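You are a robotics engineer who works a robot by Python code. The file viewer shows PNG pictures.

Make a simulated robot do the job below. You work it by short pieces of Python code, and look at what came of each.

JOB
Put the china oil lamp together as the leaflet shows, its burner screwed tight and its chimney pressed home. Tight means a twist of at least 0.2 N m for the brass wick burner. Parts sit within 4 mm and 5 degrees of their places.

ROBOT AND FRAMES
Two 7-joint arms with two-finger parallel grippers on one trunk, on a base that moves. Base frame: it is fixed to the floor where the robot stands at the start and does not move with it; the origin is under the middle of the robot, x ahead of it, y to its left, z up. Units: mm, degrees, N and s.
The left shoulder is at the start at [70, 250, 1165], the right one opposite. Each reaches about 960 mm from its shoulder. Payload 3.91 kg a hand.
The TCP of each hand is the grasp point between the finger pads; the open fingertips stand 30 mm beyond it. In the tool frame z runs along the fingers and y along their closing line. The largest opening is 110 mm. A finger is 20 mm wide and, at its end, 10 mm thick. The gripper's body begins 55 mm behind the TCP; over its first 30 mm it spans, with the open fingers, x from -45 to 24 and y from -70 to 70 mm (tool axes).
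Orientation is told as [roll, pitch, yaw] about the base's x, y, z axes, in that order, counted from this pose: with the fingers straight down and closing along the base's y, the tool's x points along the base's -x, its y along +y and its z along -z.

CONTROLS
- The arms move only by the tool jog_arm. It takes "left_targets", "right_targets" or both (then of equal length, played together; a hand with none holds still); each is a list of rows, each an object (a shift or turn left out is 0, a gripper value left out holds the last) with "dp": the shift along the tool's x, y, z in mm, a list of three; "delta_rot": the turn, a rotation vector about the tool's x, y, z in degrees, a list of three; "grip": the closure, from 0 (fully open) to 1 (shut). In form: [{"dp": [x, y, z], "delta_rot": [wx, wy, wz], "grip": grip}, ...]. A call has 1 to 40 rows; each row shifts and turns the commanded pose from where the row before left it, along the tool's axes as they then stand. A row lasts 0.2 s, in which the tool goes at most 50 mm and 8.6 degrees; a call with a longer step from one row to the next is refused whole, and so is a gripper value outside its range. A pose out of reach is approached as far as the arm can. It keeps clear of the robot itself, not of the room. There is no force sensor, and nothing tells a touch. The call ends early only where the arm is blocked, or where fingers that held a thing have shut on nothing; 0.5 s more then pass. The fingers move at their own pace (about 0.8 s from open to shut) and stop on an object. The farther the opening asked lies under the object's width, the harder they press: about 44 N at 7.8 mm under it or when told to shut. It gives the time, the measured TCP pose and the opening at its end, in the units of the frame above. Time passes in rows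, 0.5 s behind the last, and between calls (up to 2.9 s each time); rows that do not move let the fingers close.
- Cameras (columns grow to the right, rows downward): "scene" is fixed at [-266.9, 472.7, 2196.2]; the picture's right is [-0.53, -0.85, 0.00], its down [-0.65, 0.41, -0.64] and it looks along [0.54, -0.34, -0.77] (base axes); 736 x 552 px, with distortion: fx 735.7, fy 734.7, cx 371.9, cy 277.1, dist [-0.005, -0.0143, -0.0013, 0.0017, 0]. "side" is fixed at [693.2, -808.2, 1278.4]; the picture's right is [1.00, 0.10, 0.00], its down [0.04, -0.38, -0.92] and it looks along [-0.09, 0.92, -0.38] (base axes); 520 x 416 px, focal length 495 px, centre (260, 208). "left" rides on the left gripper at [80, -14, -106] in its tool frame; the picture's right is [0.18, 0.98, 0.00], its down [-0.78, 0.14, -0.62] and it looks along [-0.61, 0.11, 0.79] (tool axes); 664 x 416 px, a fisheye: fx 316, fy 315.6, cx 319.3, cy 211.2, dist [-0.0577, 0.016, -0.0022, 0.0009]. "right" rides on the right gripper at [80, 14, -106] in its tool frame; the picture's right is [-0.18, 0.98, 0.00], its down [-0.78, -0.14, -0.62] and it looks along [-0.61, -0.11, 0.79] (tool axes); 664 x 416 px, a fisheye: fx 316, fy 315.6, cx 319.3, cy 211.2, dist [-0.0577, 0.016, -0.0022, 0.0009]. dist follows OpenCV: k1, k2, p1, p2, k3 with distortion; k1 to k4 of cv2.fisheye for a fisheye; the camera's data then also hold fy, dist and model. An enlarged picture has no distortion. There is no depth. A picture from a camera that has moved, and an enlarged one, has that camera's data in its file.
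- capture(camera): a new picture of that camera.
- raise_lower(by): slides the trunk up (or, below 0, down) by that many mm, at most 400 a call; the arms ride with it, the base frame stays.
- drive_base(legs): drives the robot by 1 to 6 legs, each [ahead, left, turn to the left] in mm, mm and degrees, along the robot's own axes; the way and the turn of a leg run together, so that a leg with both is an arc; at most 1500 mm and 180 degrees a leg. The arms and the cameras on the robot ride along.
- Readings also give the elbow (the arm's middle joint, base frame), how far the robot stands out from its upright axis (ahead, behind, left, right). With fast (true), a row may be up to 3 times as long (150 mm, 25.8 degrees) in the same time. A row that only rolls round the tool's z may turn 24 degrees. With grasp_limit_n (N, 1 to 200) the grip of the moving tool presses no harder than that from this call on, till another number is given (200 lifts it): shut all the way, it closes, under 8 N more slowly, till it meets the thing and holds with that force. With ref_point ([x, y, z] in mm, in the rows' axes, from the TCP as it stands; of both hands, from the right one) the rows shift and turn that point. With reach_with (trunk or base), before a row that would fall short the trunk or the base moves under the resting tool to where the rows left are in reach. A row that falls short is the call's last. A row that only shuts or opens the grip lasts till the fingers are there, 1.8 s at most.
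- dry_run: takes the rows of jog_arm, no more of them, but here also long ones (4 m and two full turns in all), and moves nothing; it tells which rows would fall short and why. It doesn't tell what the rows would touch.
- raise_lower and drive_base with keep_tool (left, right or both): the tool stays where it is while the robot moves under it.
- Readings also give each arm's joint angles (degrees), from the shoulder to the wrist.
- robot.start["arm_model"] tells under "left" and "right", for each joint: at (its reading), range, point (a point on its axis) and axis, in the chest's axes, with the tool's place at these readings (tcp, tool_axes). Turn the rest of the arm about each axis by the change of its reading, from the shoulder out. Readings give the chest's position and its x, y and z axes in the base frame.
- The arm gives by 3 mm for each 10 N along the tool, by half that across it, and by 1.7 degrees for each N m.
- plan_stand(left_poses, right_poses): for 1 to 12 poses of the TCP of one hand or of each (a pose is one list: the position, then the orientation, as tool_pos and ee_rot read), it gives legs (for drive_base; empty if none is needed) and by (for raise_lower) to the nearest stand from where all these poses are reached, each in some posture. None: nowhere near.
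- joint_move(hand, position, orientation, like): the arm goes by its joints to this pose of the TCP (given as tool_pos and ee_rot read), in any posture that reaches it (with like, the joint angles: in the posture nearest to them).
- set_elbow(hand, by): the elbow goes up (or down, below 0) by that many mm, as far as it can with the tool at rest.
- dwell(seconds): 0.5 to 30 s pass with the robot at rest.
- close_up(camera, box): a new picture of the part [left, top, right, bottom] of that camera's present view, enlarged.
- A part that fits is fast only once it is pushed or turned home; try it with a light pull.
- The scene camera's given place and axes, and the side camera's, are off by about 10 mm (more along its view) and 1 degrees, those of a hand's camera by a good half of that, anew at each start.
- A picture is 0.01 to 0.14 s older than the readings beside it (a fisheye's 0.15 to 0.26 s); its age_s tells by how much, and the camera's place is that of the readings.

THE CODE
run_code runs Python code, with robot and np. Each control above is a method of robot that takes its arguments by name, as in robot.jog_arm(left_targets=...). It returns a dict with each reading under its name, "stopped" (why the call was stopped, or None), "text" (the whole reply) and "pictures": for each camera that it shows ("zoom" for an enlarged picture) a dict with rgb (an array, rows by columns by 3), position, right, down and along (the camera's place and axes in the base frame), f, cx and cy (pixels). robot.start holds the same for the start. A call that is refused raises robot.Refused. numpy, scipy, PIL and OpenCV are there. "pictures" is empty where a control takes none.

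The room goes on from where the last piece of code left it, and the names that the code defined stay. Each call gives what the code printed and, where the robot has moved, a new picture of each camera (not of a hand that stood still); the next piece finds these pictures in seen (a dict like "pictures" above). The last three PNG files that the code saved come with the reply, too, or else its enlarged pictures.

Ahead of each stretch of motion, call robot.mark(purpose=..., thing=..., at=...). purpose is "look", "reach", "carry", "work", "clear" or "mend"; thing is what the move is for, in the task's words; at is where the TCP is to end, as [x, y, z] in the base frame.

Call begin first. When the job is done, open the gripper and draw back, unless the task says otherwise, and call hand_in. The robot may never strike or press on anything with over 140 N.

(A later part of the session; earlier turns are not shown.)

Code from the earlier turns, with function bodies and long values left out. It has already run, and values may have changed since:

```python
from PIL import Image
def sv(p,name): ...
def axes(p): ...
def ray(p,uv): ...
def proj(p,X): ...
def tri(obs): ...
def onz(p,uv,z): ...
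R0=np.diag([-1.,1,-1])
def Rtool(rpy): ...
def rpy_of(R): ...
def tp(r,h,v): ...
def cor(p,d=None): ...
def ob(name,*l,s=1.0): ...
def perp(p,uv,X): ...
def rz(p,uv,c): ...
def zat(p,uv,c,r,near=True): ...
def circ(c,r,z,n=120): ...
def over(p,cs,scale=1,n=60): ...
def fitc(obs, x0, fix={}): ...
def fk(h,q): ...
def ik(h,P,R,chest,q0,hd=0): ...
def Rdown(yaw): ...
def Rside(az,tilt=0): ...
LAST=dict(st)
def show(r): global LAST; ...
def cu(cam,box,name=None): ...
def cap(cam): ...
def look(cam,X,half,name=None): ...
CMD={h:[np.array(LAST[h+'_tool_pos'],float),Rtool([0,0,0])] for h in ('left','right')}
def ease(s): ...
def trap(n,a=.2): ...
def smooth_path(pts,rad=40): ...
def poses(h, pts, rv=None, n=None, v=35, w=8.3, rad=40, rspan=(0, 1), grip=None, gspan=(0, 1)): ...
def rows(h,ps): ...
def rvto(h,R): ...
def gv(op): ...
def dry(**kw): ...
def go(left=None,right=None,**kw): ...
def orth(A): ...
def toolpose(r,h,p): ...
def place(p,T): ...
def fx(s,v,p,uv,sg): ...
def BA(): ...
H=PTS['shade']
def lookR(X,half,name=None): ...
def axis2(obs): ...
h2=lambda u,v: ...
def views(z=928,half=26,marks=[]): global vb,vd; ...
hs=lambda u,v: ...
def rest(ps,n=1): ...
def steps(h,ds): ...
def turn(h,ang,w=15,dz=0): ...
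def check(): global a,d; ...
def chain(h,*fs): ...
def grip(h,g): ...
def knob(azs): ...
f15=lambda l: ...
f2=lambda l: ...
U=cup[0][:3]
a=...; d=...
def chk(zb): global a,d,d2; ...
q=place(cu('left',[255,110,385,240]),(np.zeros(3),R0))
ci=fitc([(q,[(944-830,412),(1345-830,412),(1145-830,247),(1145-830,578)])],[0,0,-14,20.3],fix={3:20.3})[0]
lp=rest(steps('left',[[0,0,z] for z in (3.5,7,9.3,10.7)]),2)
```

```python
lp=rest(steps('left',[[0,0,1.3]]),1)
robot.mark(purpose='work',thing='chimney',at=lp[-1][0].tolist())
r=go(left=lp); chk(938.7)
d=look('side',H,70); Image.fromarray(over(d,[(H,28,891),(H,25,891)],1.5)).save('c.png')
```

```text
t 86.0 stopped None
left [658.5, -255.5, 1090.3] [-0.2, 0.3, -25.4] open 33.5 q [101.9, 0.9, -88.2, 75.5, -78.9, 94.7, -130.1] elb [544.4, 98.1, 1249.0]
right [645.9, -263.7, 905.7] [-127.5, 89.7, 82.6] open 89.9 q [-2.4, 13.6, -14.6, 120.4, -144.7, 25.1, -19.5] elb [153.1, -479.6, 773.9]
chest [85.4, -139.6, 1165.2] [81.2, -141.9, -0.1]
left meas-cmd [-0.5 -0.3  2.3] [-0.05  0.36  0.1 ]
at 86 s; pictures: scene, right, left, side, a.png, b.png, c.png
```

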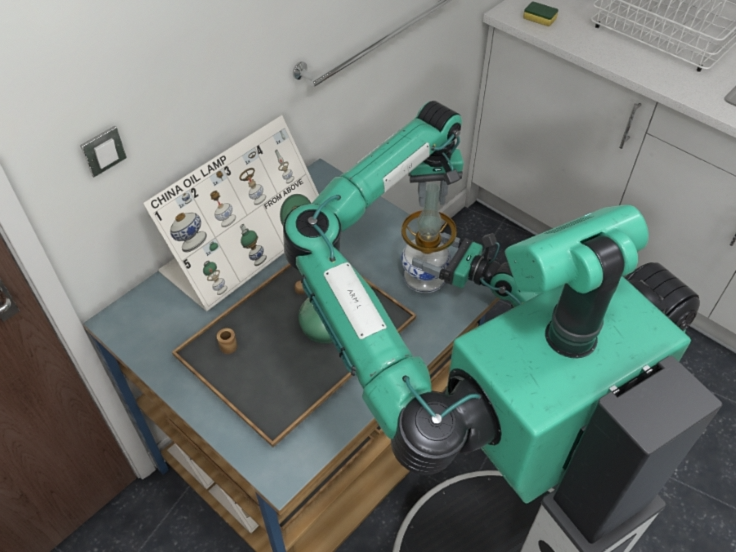

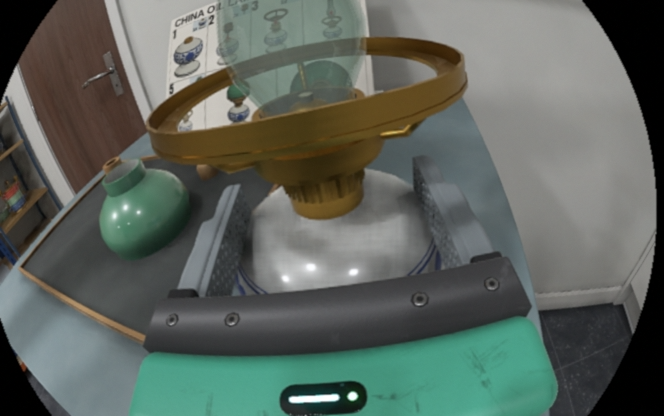

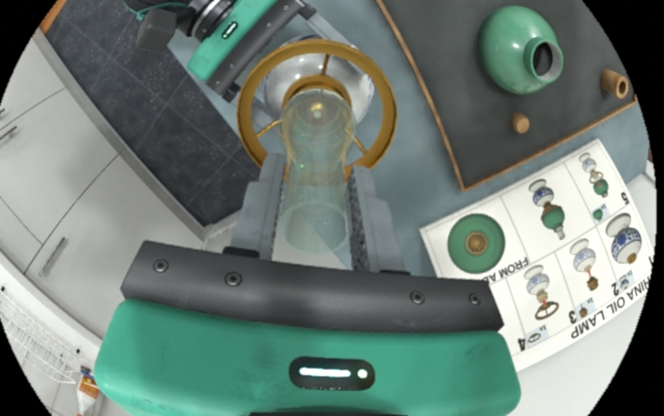

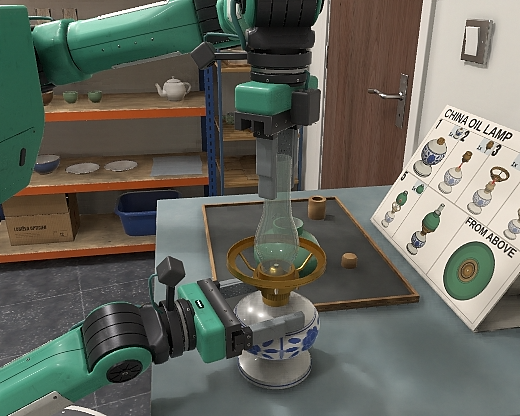

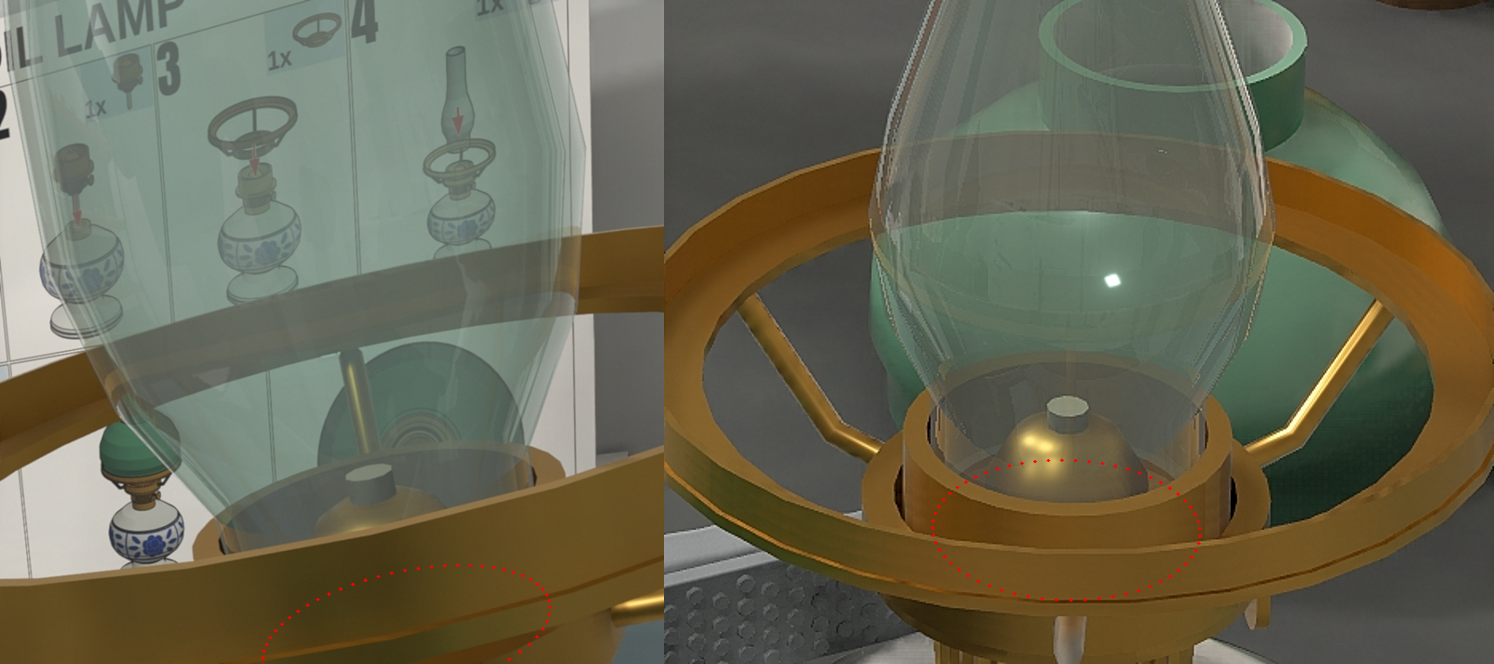

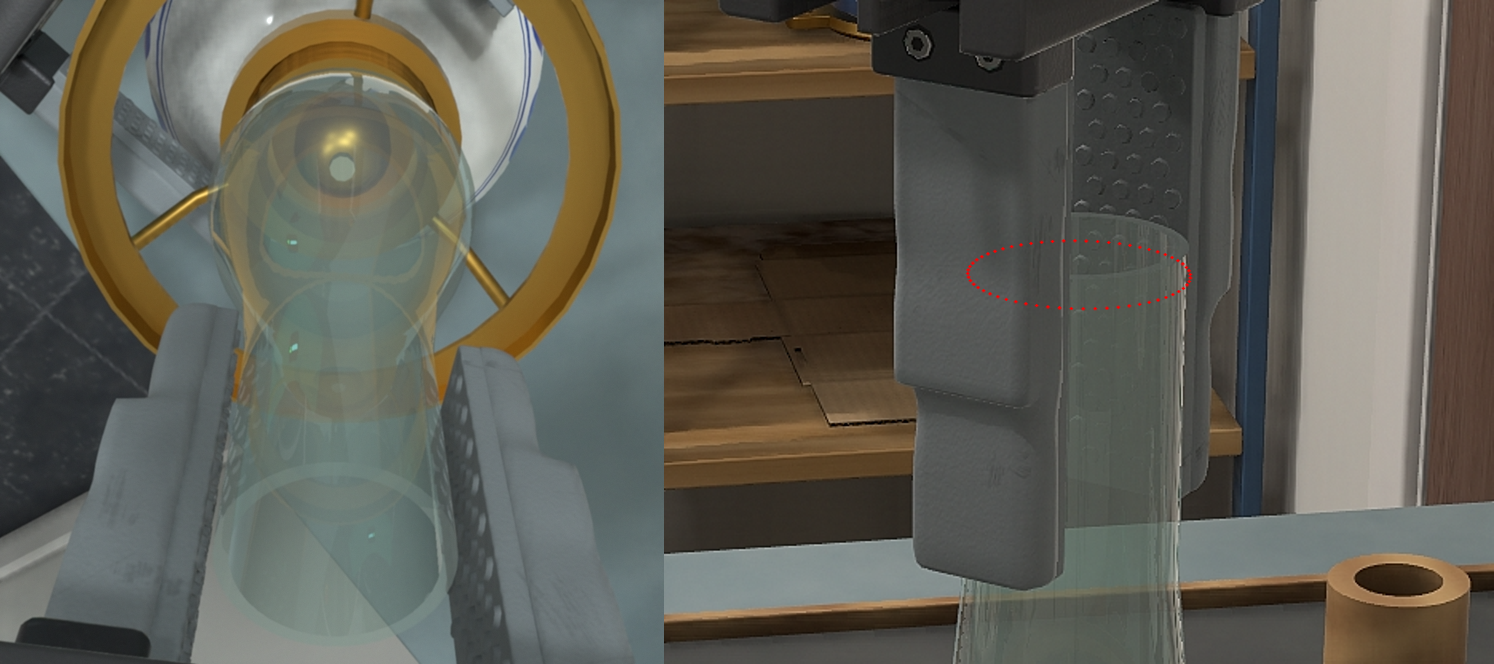

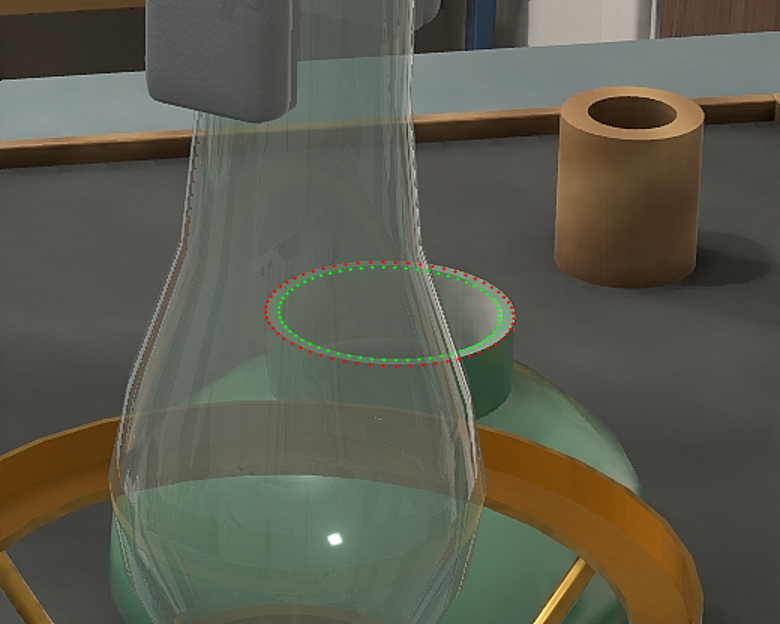

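```python
lp=rest(steps('left',[[0,0,z] for z in (4,11,16,18)]),2)
robot.mark(purpose='work',thing='chimney',at=lp[-1][0].tolist())
r=go(left=lp); views(z=972,half=34,marks=[(U,19.7,961)])
```

```text
t 87.2 stopped None
left [660.7, -255.0, 1107.9] [-0.1, 0.3, -25.4] open 33.5 q [103.1, 0.7, -87.3, 74.4, -78.0, 96.1, -130.7] elb [541.5, 96.8, 1254.8]
right [645.9, -263.7, 905.7] [-127.8, 89.8, 82.6] open 89.8 q [-2.4, 13.6, -14.6, 120.4, -144.7, 25.1, -19.5] elb [153.1, -479.6, 773.9]
chest [85.5, -139.6, 1165.1] [81.2, -141.9, -0.1]
left meas-cmd [1.7 0.2 1.9] [0.04 0.31 0.1 ]
at 87 s; pictures: scene, left, side, a.png
```

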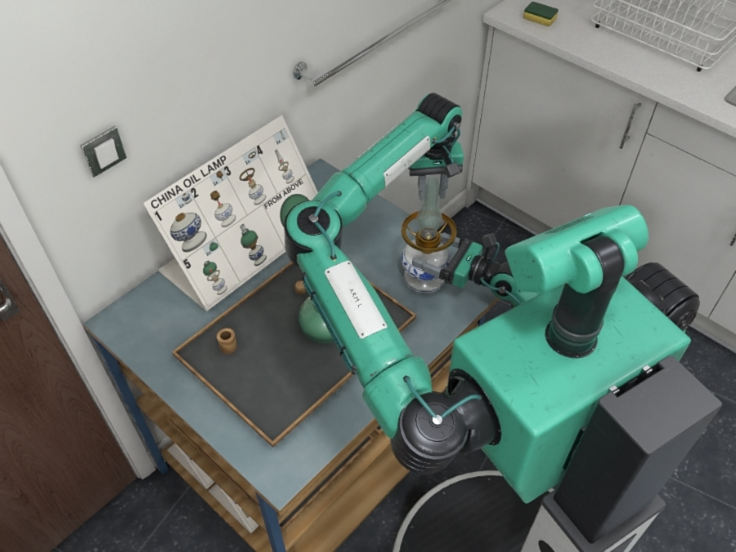

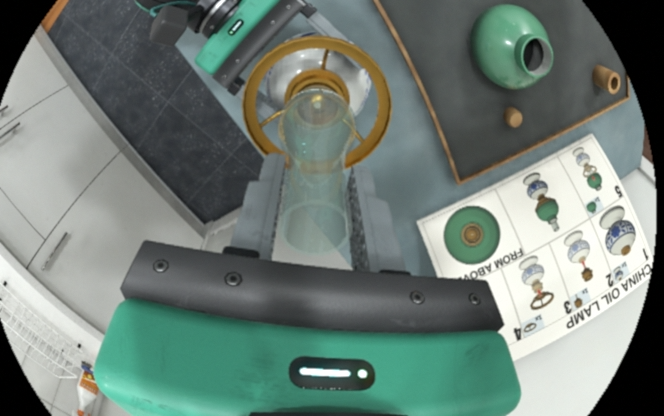

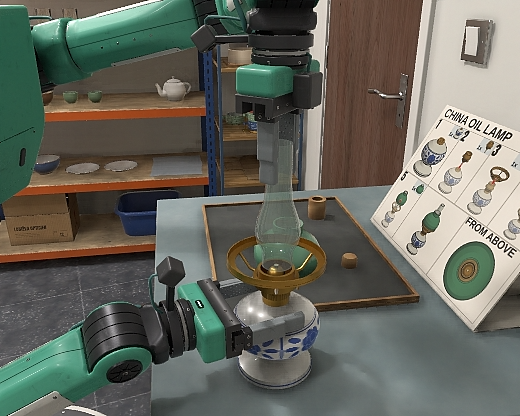

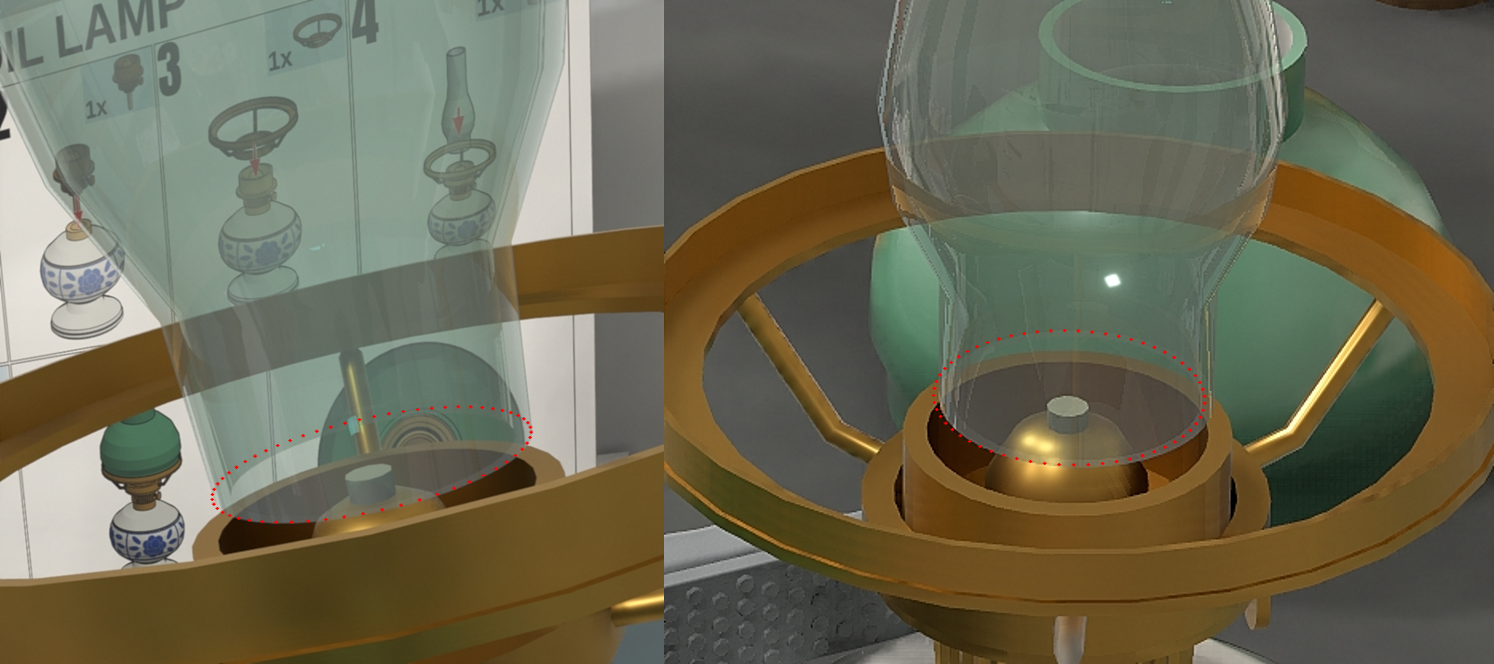

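```python
lp=rest(steps('left',[[-.55,-.3,z] for z in (-2,-4,-6,-8.5,-11)]),1)
robot.mark(purpose='work',thing='chimney',at=(lp[-1][0]+[0,0,-10]).tolist())
r=go(left=lp)
if r['left_tool_pos'][2]-CMD['left'][0][2]<4.6:
    lp=rest(steps('left',[[0,0,z] for z in (-4,-8,-11,-14,-17,-19.5)]),2)
    r=go(left=lp)
chk(938.7)
```

```text
t 88.5 stopped None
left [659.2, -255.2, 1096.0] [-0.1, 0.3, -25.4] open 33.5 q [102.2, 0.7, -87.9, 75.0, -78.6, 95.3, -130.4] elb [541.4, 93.6, 1248.5]
right [645.9, -263.7, 905.7] [-127.2, 89.7, 83.1] open 89.8 q [-2.4, 13.6, -14.6, 120.4, -144.7, 25.1, -19.5] elb [153.1, -479.6, 773.9]
chest [85.5, -139.6, 1165.1] [81.2, -141.8, -0.1]
left meas-cmd [0.75 0.3  1.  ] [0.04 0.31 0.1 ]
t 90.2 stopped None
left [659.6, -254.5, 1087.1] [-0.1, -0.3, -25.4] open 33.5 q [101.4, 1.0, -88.3, 75.8, -79.5, 94.3, -130.1] elb [544.4, 97.0, 1244.3]
right [645.9, -263.7, 905.7] [-131.8, 89.7, 78.4] open 89.8 q [-2.3, 13.7, -14.6, 120.1, -144.6, 25.0, -19.5] elb [153.9, -478.8, 774.5]
chest [83.9, -139.6, 1164.1] [81.2, -141.9, -0.1]
left meas-cmd [ 1.15  1.   11.6 ] [-0.22 -0.23  0.1 ]
at 90 s; pictures: scene, right, left, side, a.png, b.png
```

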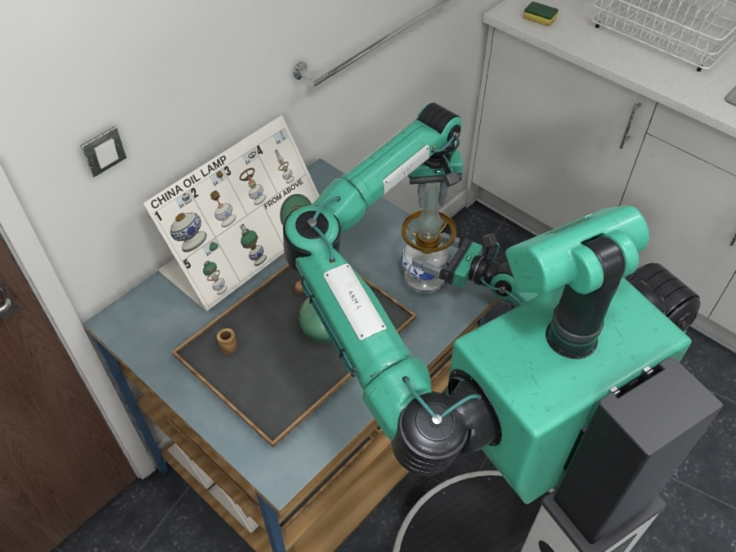

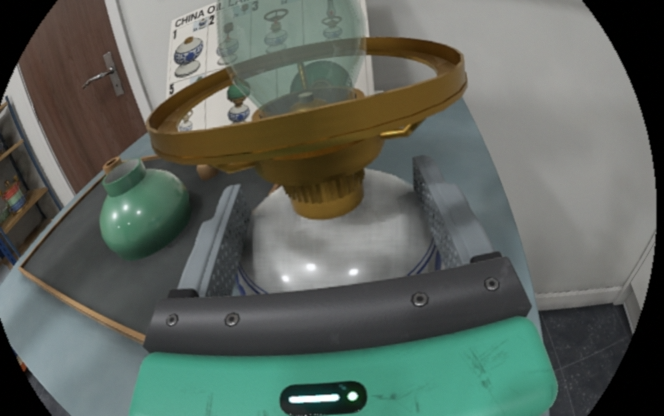

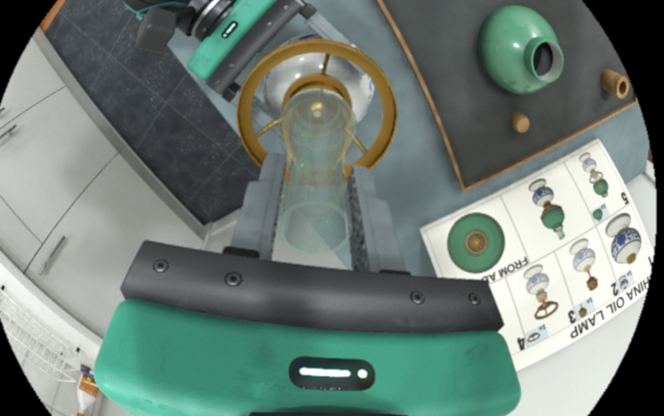

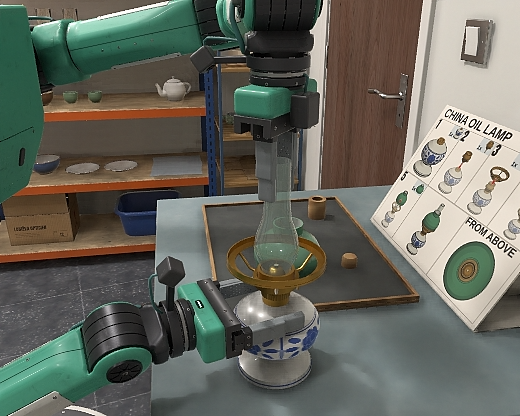

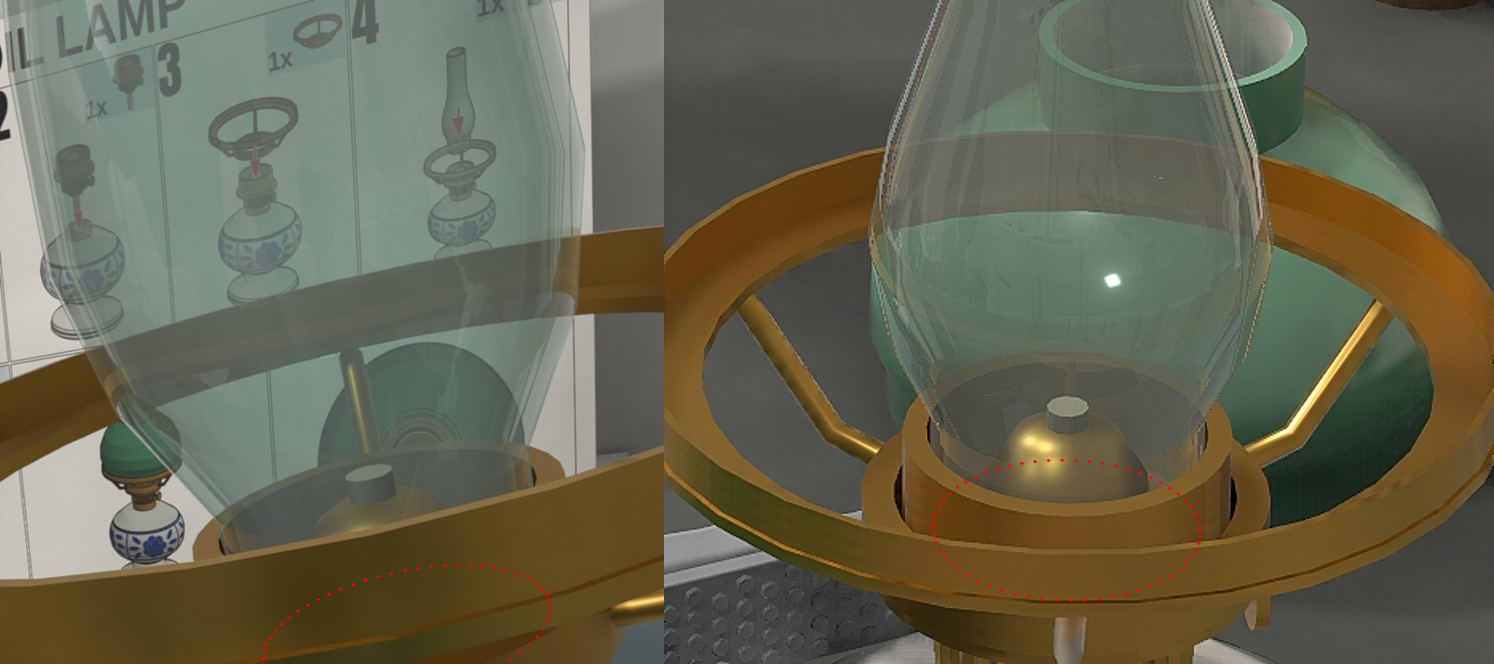

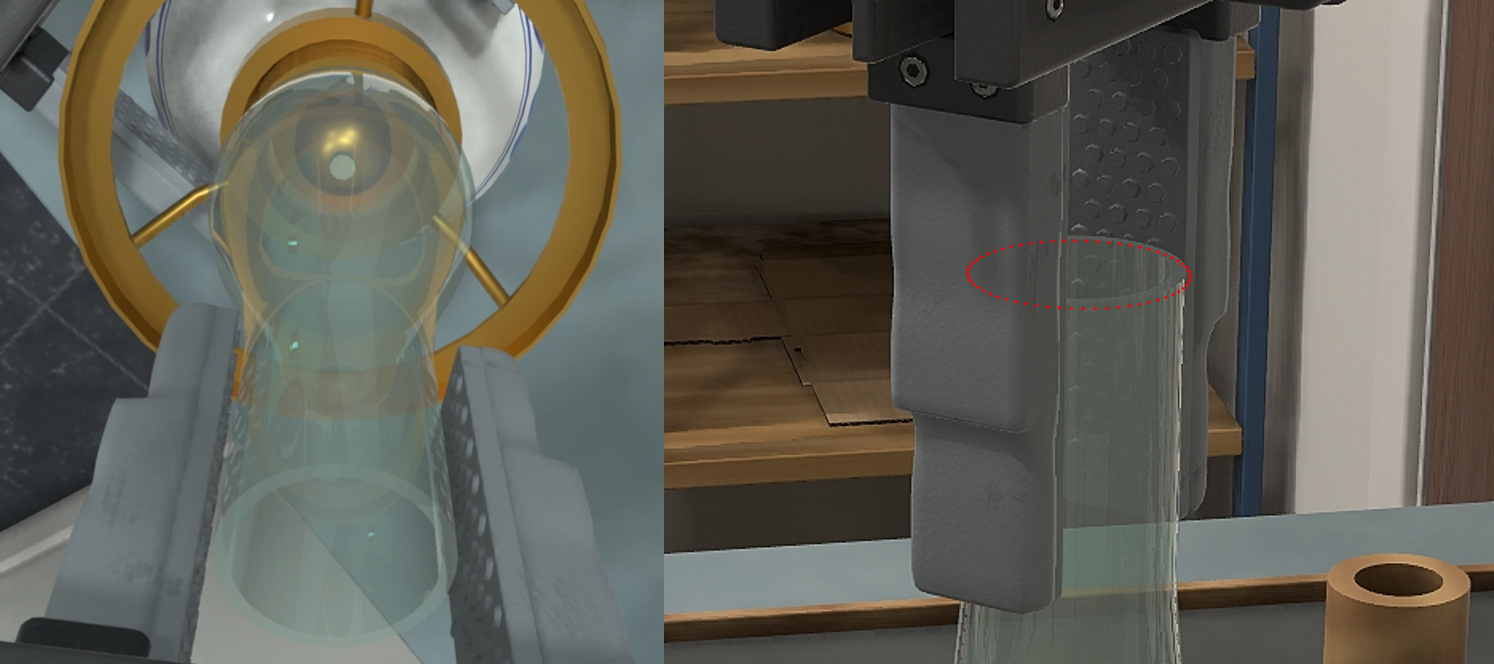

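```python
d2p=d2
lp=rest(steps('left',[[0,0,z] for z in (3.5,7,9,9.8,10.2)]),2)
robot.mark(purpose='work',thing='chimney',at=lp[-1][0].tolist())
r=go(left=lp); print(CMD['left'][0]); d2=look('side',[*U[:2],1090],48)
Image.fromarray(np.hstack([over(x,[(U,16,1098.7)],664/416)[:664] for x in (d2p,d2)])).save('b.png')
```

```text
t 91.7 stopped None
left [659.9, -254.8, 1087.1] [-0.1, 0.1, -25.5] open 33.5 q [101.5, 0.9, -88.3, 75.7, -79.3, 94.6, -130.0] elb [543.6, 99.5, 1246.6]
right [645.9, -263.7, 905.7] [-123.7, 89.7, 86.4] open 89.8 q [-2.5, 13.6, -14.5, 120.4, -144.8, 25.2, -19.4] elb [156.1, -480.8, 771.7]
chest [85.2, -140.6, 1164.6] [81.2, -141.8, -0.1]
left meas-cmd [1.45 0.7  1.4 ] [-0.05  0.13  0.  ]
[ 658.45 -255.5  1085.7 ]
at 92 s; pictures: scene, right, side, b.png
```

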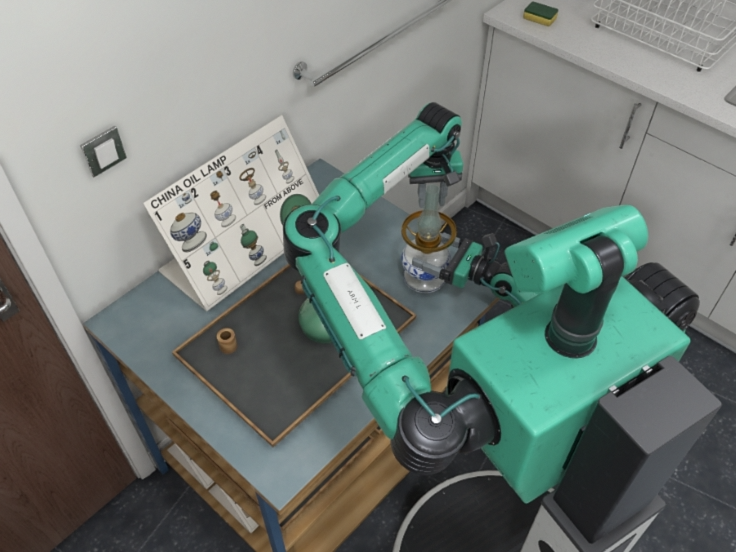

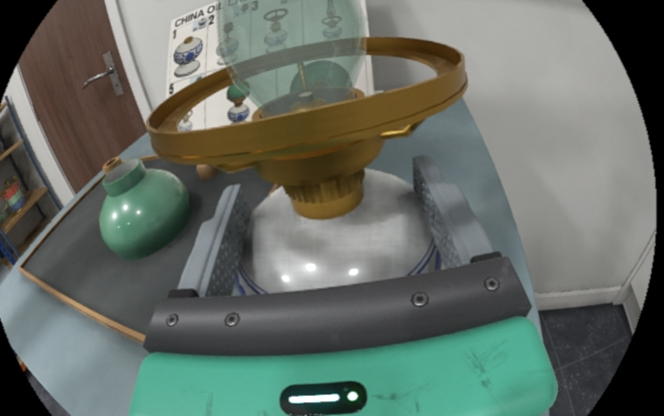

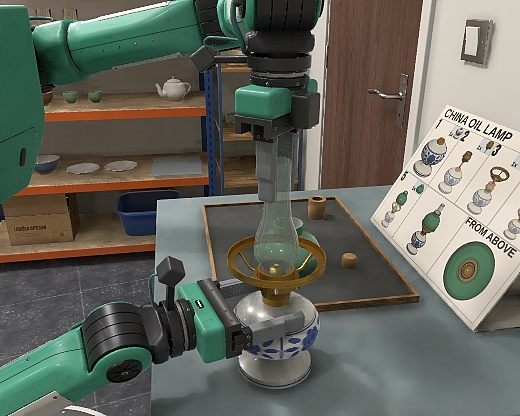

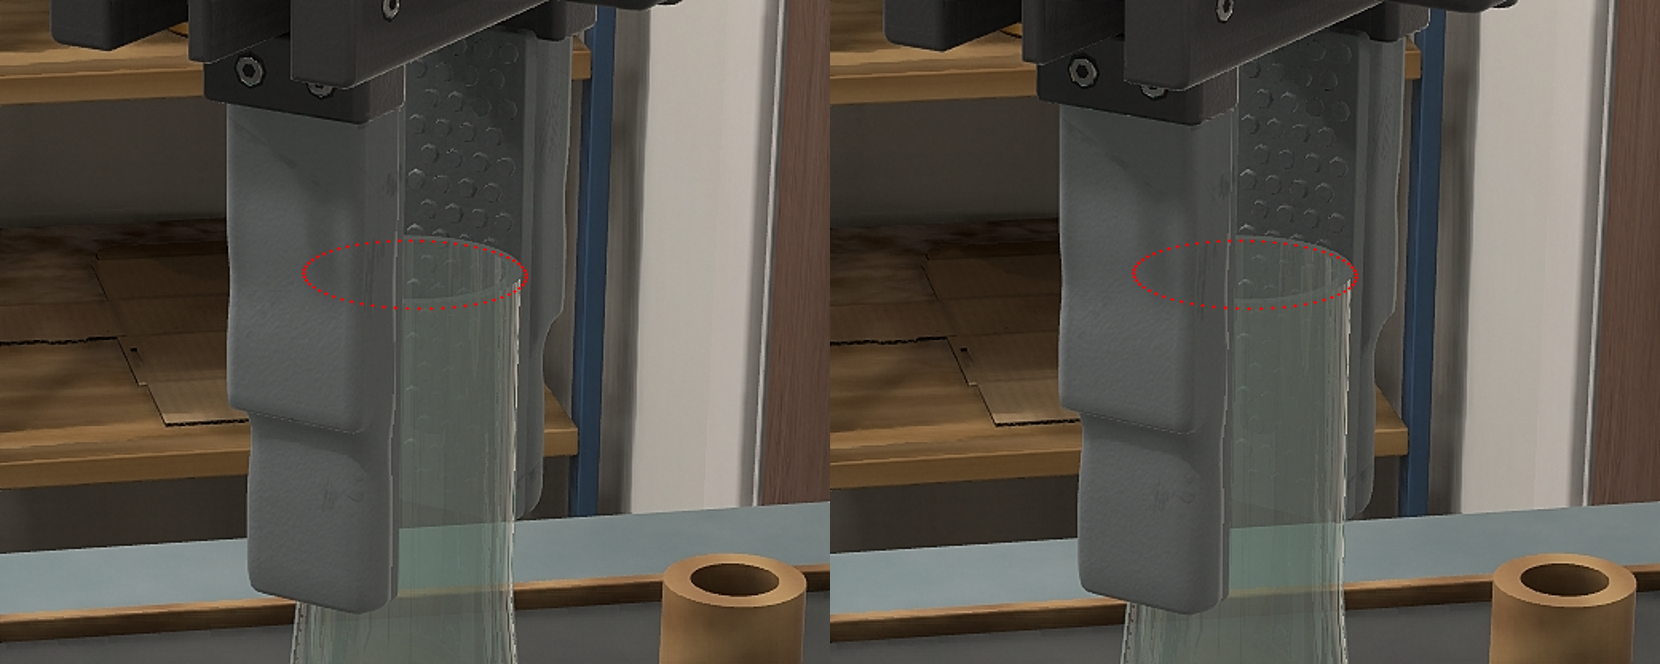

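```python
lp=chain('left',lambda:steps('left',[[0,0,-1.5]]),lambda:grip('left',gv(76)))
robot.mark(purpose='clear',thing='chimney',at=lp[-1][0].tolist())
r=go(left=lp)
P=CMD['left'][0]; E=np.array([H[0]-.8,H[1]-.8,932.])
lp=chain('left',lambda:poses('left',[P+[0,0,72],[662,-130,1152],E+[0,0,85],E+[0,0,3]],rad=[24,50,55],v=38),lambda:rest(steps('left',[[0,0,-3]]),2))
print(np.array([p[0] for p in lp]))
robot.mark(purpose='reach',thing='shade',at=lp[-1][0].tolist())
r=go(left=lp)
a=look('left',[*H[:2],880],65); T=toolpose(LAST,'left',a); print(T[0]); aT=place(a,T)
d=look('side',[*U[:2],1020],110)
Image.fromarray(over(aT,[(T[0],28,891),(T[0],25,891)],1)).save('a.png');Image.fromarray(over(d,[(U,15.6,1099.5),(U,63.4,973),(H,28,891)],2)).save('b.png')
```

```text
t 92.4 stopped None
left [659.6, -255.5, 1086.6] [0.0, 0.2, -25.4] open 75.9 q [101.5, 0.8, -88.3, 75.6, -79.3, 94.6, -130.1] elb [543.6, 99.5, 1246.6]
right [645.9, -263.7, 905.7] [-129.2, 89.7, 80.9] open 89.8 q [-2.4, 13.6, -14.6, 120.4, -144.8, 25.1, -19.5] elb [156.1, -480.8, 771.7]
chest [84.9, -140.9, 1164.8] [81.2, -141.9, -0.1]
left meas-cmd [1.15 0.   2.4 ] [0.09 0.18 0.1 ]
[[ 658.45 -255.5  1095.63]
 [ 658.45 -255.5  1119.09]
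 [ 658.66 -248.06 1151.2 ]
 [ 659.66 -212.85 1154.77]
 [ 660.67 -176.8  1153.47]
 [ 661.54 -141.41 1147.03]
 [ 662.08 -109.02 1131.39]
 [ 662.3   -81.1  1108.59]
 [ 662.47  -54.11 1084.62]
 [ 662.64  -27.12 1060.66]
 [ 662.8    -1.85 1034.99]
 [ 662.9    15.26 1003.4 ]
 [ 662.94   21.79  969.89]
 [ 662.94   22.06  946.43]
 [ 662.94   22.06  935.  ]
 [ 662.94   22.06  932.  ]
 [ 662.94   22.06  932.  ]
 [ 662.94   22.06  932.  ]]
t 96.7 stopped None
left [664.3, 22.2, 935.3] [0.0, 0.2, -25.4] open 75.9 q [89.0, 38.3, -94.1, 101.5, -91.6, 85.6, -142.2] elb [478.5, 345.0, 1158.9]
right [645.9, -263.6, 905.6] [-124.0, 89.8, 86.1] open 89.9 q [-2.4, 13.6, -14.4, 120.5, -144.8, 25.4, -19.4] elb [153.4, -480.3, 771.9]
chest [85.4, -139.8, 1162.5] [81.2, -141.8, -0.1]
left meas-cmd [1.36 0.14 3.3 ] [0.09 0.18 0.1 ]
[664.41  21.99 934.69]
at 97 s; pictures: scene, left, side, a.png, b.png
```

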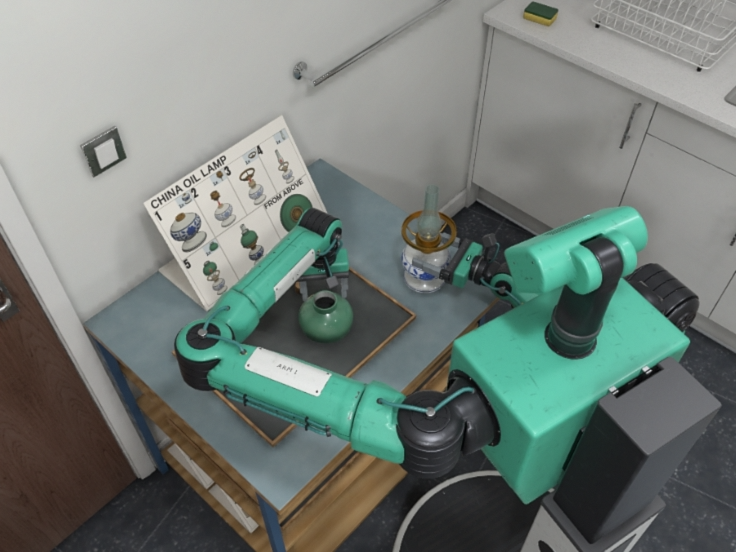

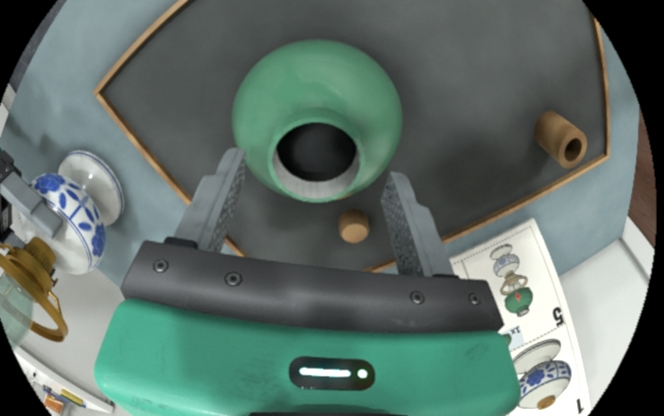

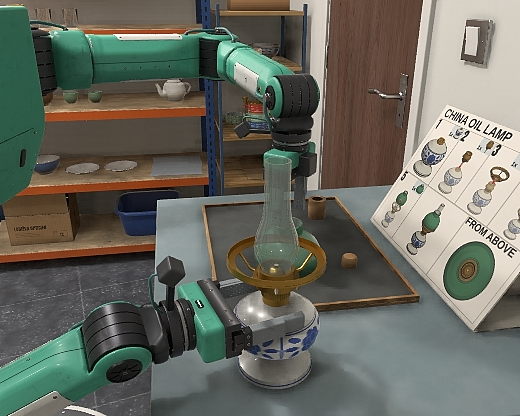

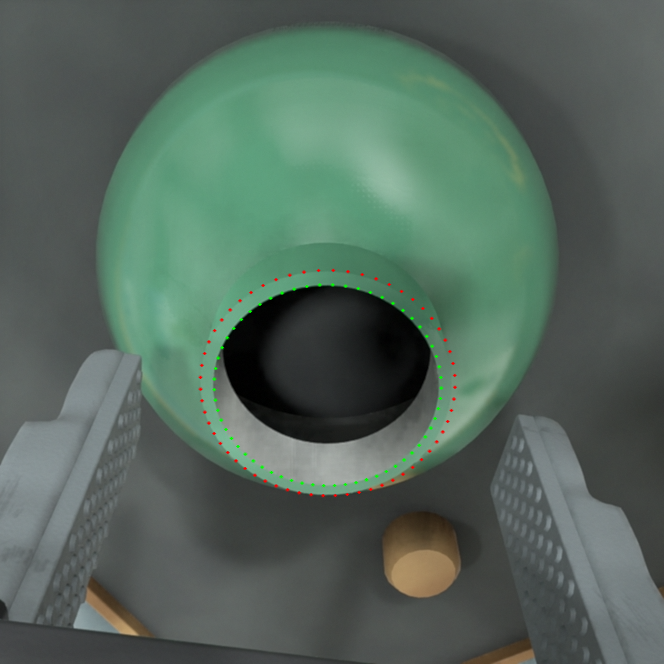

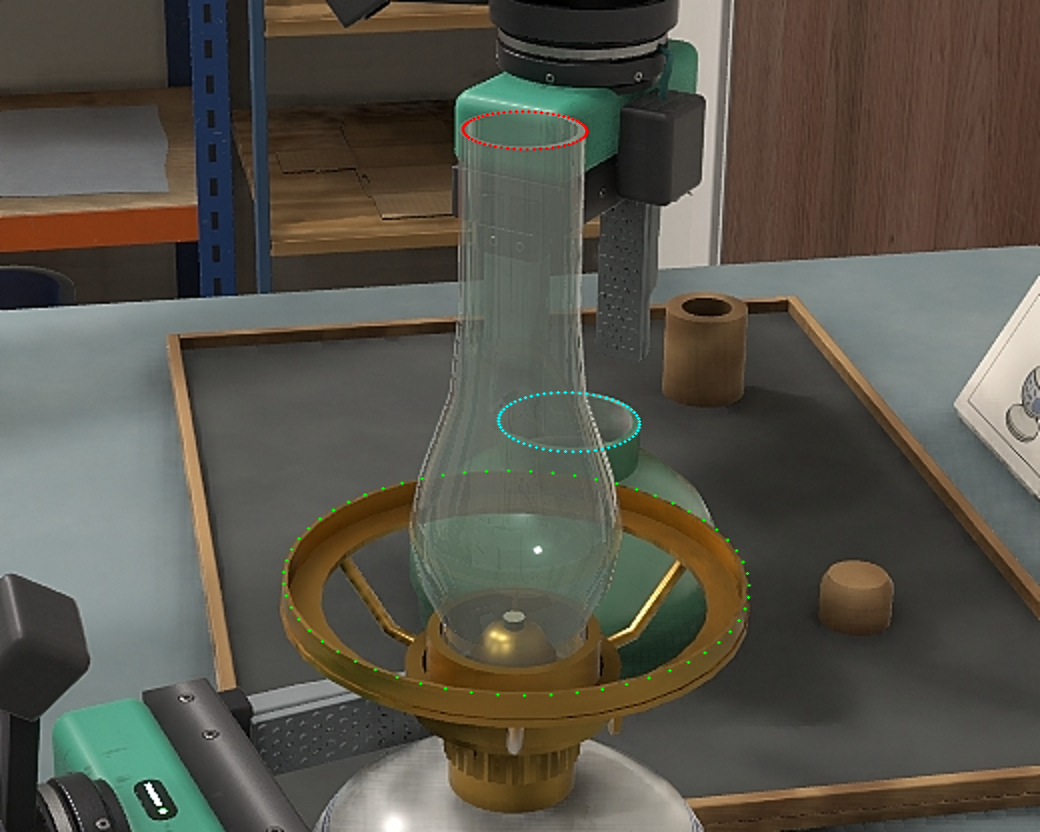

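```python
lp=chain('left',lambda:steps('left',[[0,0,z] for z in (-7,-18,-26,-28.5)]),lambda:grip('left',1))
robot.mark(purpose='reach',thing='shade',at=lp[-1][0].tolist())
r=go(left=lp,grasp_limit_n=22)
a0=cu('left',[205,40,425,260])
if 52<r['left_opening']<59:
    P=CMD['left'][0]; E=np.array([659.7,-255.2,1076.])
    lp=chain('left',lambda:steps('left',[[0,0,4]]),lambda:poses('left',[[P[0],P[1],1224],[E[0],E[1],1226],E+[0,0,85]],rad=[130,35],v=38),lambda:rest(steps('left',[[0,0,z] for z in (-14,-29,-45,-61,-74,-82,-85)]),2))
    print(np.array([p[0] for p in lp])); t=robot.dry_run(left_targets=rows('left',lp))['text']; print(t)
    if t.startswith('every row'):
        robot.mark(purpose='carry',thing='shade',at=lp[-1][0].tolist())
        r=go(left=lp)
        vb=lookR([*U[:2],975],70); vd=look('side',[*U[:2],1010],80); a=cu('left',[205,40,425,260])
        Image.fromarray(over(vb,[(U,63.4,973),(U,60,978)],1.6)).save('a.png');Image.fromarray(over(vd,[(U,63.4,973),(U,60,978),(U,28,1063)],2)).save('b.png');Image.fromarray(np.hstack([a0['rgb'],a['rgb']])).save('c.png')
```

```text
t 98.9 stopped None
left [663.4, 23.1, 905.5] [-0.1, 0.3, -25.4] open 54.5 q [86.5, 38.0, -95.1, 101.0, -93.8, 83.4, -142.2] elb [478.2, 341.1, 1143.7]
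right [645.9, -263.6, 905.6] [-128.0, 89.8, 82.0] open 89.9 q [-2.4, 13.6, -14.4, 120.5, -144.8, 25.4, -19.4] elb [156.7, -479.6, 773.3]
chest [85.4, -139.7, 1162.6] [81.2, -141.8, -0.1]
left meas-cmd [0.46 1.04 2.  ] [0.04 0.31 0.1 ]
[[ 662.94   22.06  907.5 ]
 [ 662.94   22.06  917.84]
 [ 662.94   22.06  937.83]
 [ 662.94   22.06  967.49]
 [ 662.94   22.06 1003.94]
 [ 662.94   22.06 1040.65]
 [ 662.94   22.06 1077.36]
 [ 662.93   21.11 1114.05]
 [ 662.85   13.96 1149.96]
 [ 662.66   -2.67 1182.43]
 [ 662.34  -29.88 1206.7 ]
 [ 661.94  -63.95 1220.03]
 [ 661.51 -100.31 1224.52]
 [ 661.08 -137.   1225.15]
 [ 660.65 -173.71 1225.41]
 [ 660.22 -210.41 1225.68]
 [ 659.82 -245.2  1218.29]
 [ 659.7  -255.18 1191.33]
 [ 659.7  -255.2  1171.34]
 [ 659.7  -255.2  1161.  ]
 [ 659.7  -255.2  1147.  ]
 [ 659.7  -255.2  1132.  ]
 [ 659.7  -255.2  1116.  ]
 [ 659.7  -255.2  1100.  ]
 [ 659.7  -255.2  1087.  ]
 [ 659.7  -255.2  1079.  ]
 [ 659.7  -255.2  1076.  ]
 [ 659.7  -255.2  1076.  ]
 [ 659.7  -255.2  1076.  ]]
every row is in reach
t 105.4 stopped None
left [660.2, -255.0, 1077.0] [0.1, -0.1, -25.5] open 54.6 q [103.8, 0.9, -92.7, 76.0, -76.3, 90.9, -130.6] elb [541.2, 97.7, 1259.5]
right [645.9, -263.7, 905.7] [-130.3, 89.6, 79.6] open 89.8 q [-2.3, 14.1, -14.9, 120.4, -145.4, 24.9, -18.5] elb [157.2, -481.3, 776.2]
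chest [86.2, -140.5, 1163.7] [81.2, -141.8, -0.1]
left meas-cmd [0.5 0.2 1. ] [ 0.05 -0.13  0.  ]
at 105 s; pictures: scene, right, left, side, a.png, b.png, c.png
```

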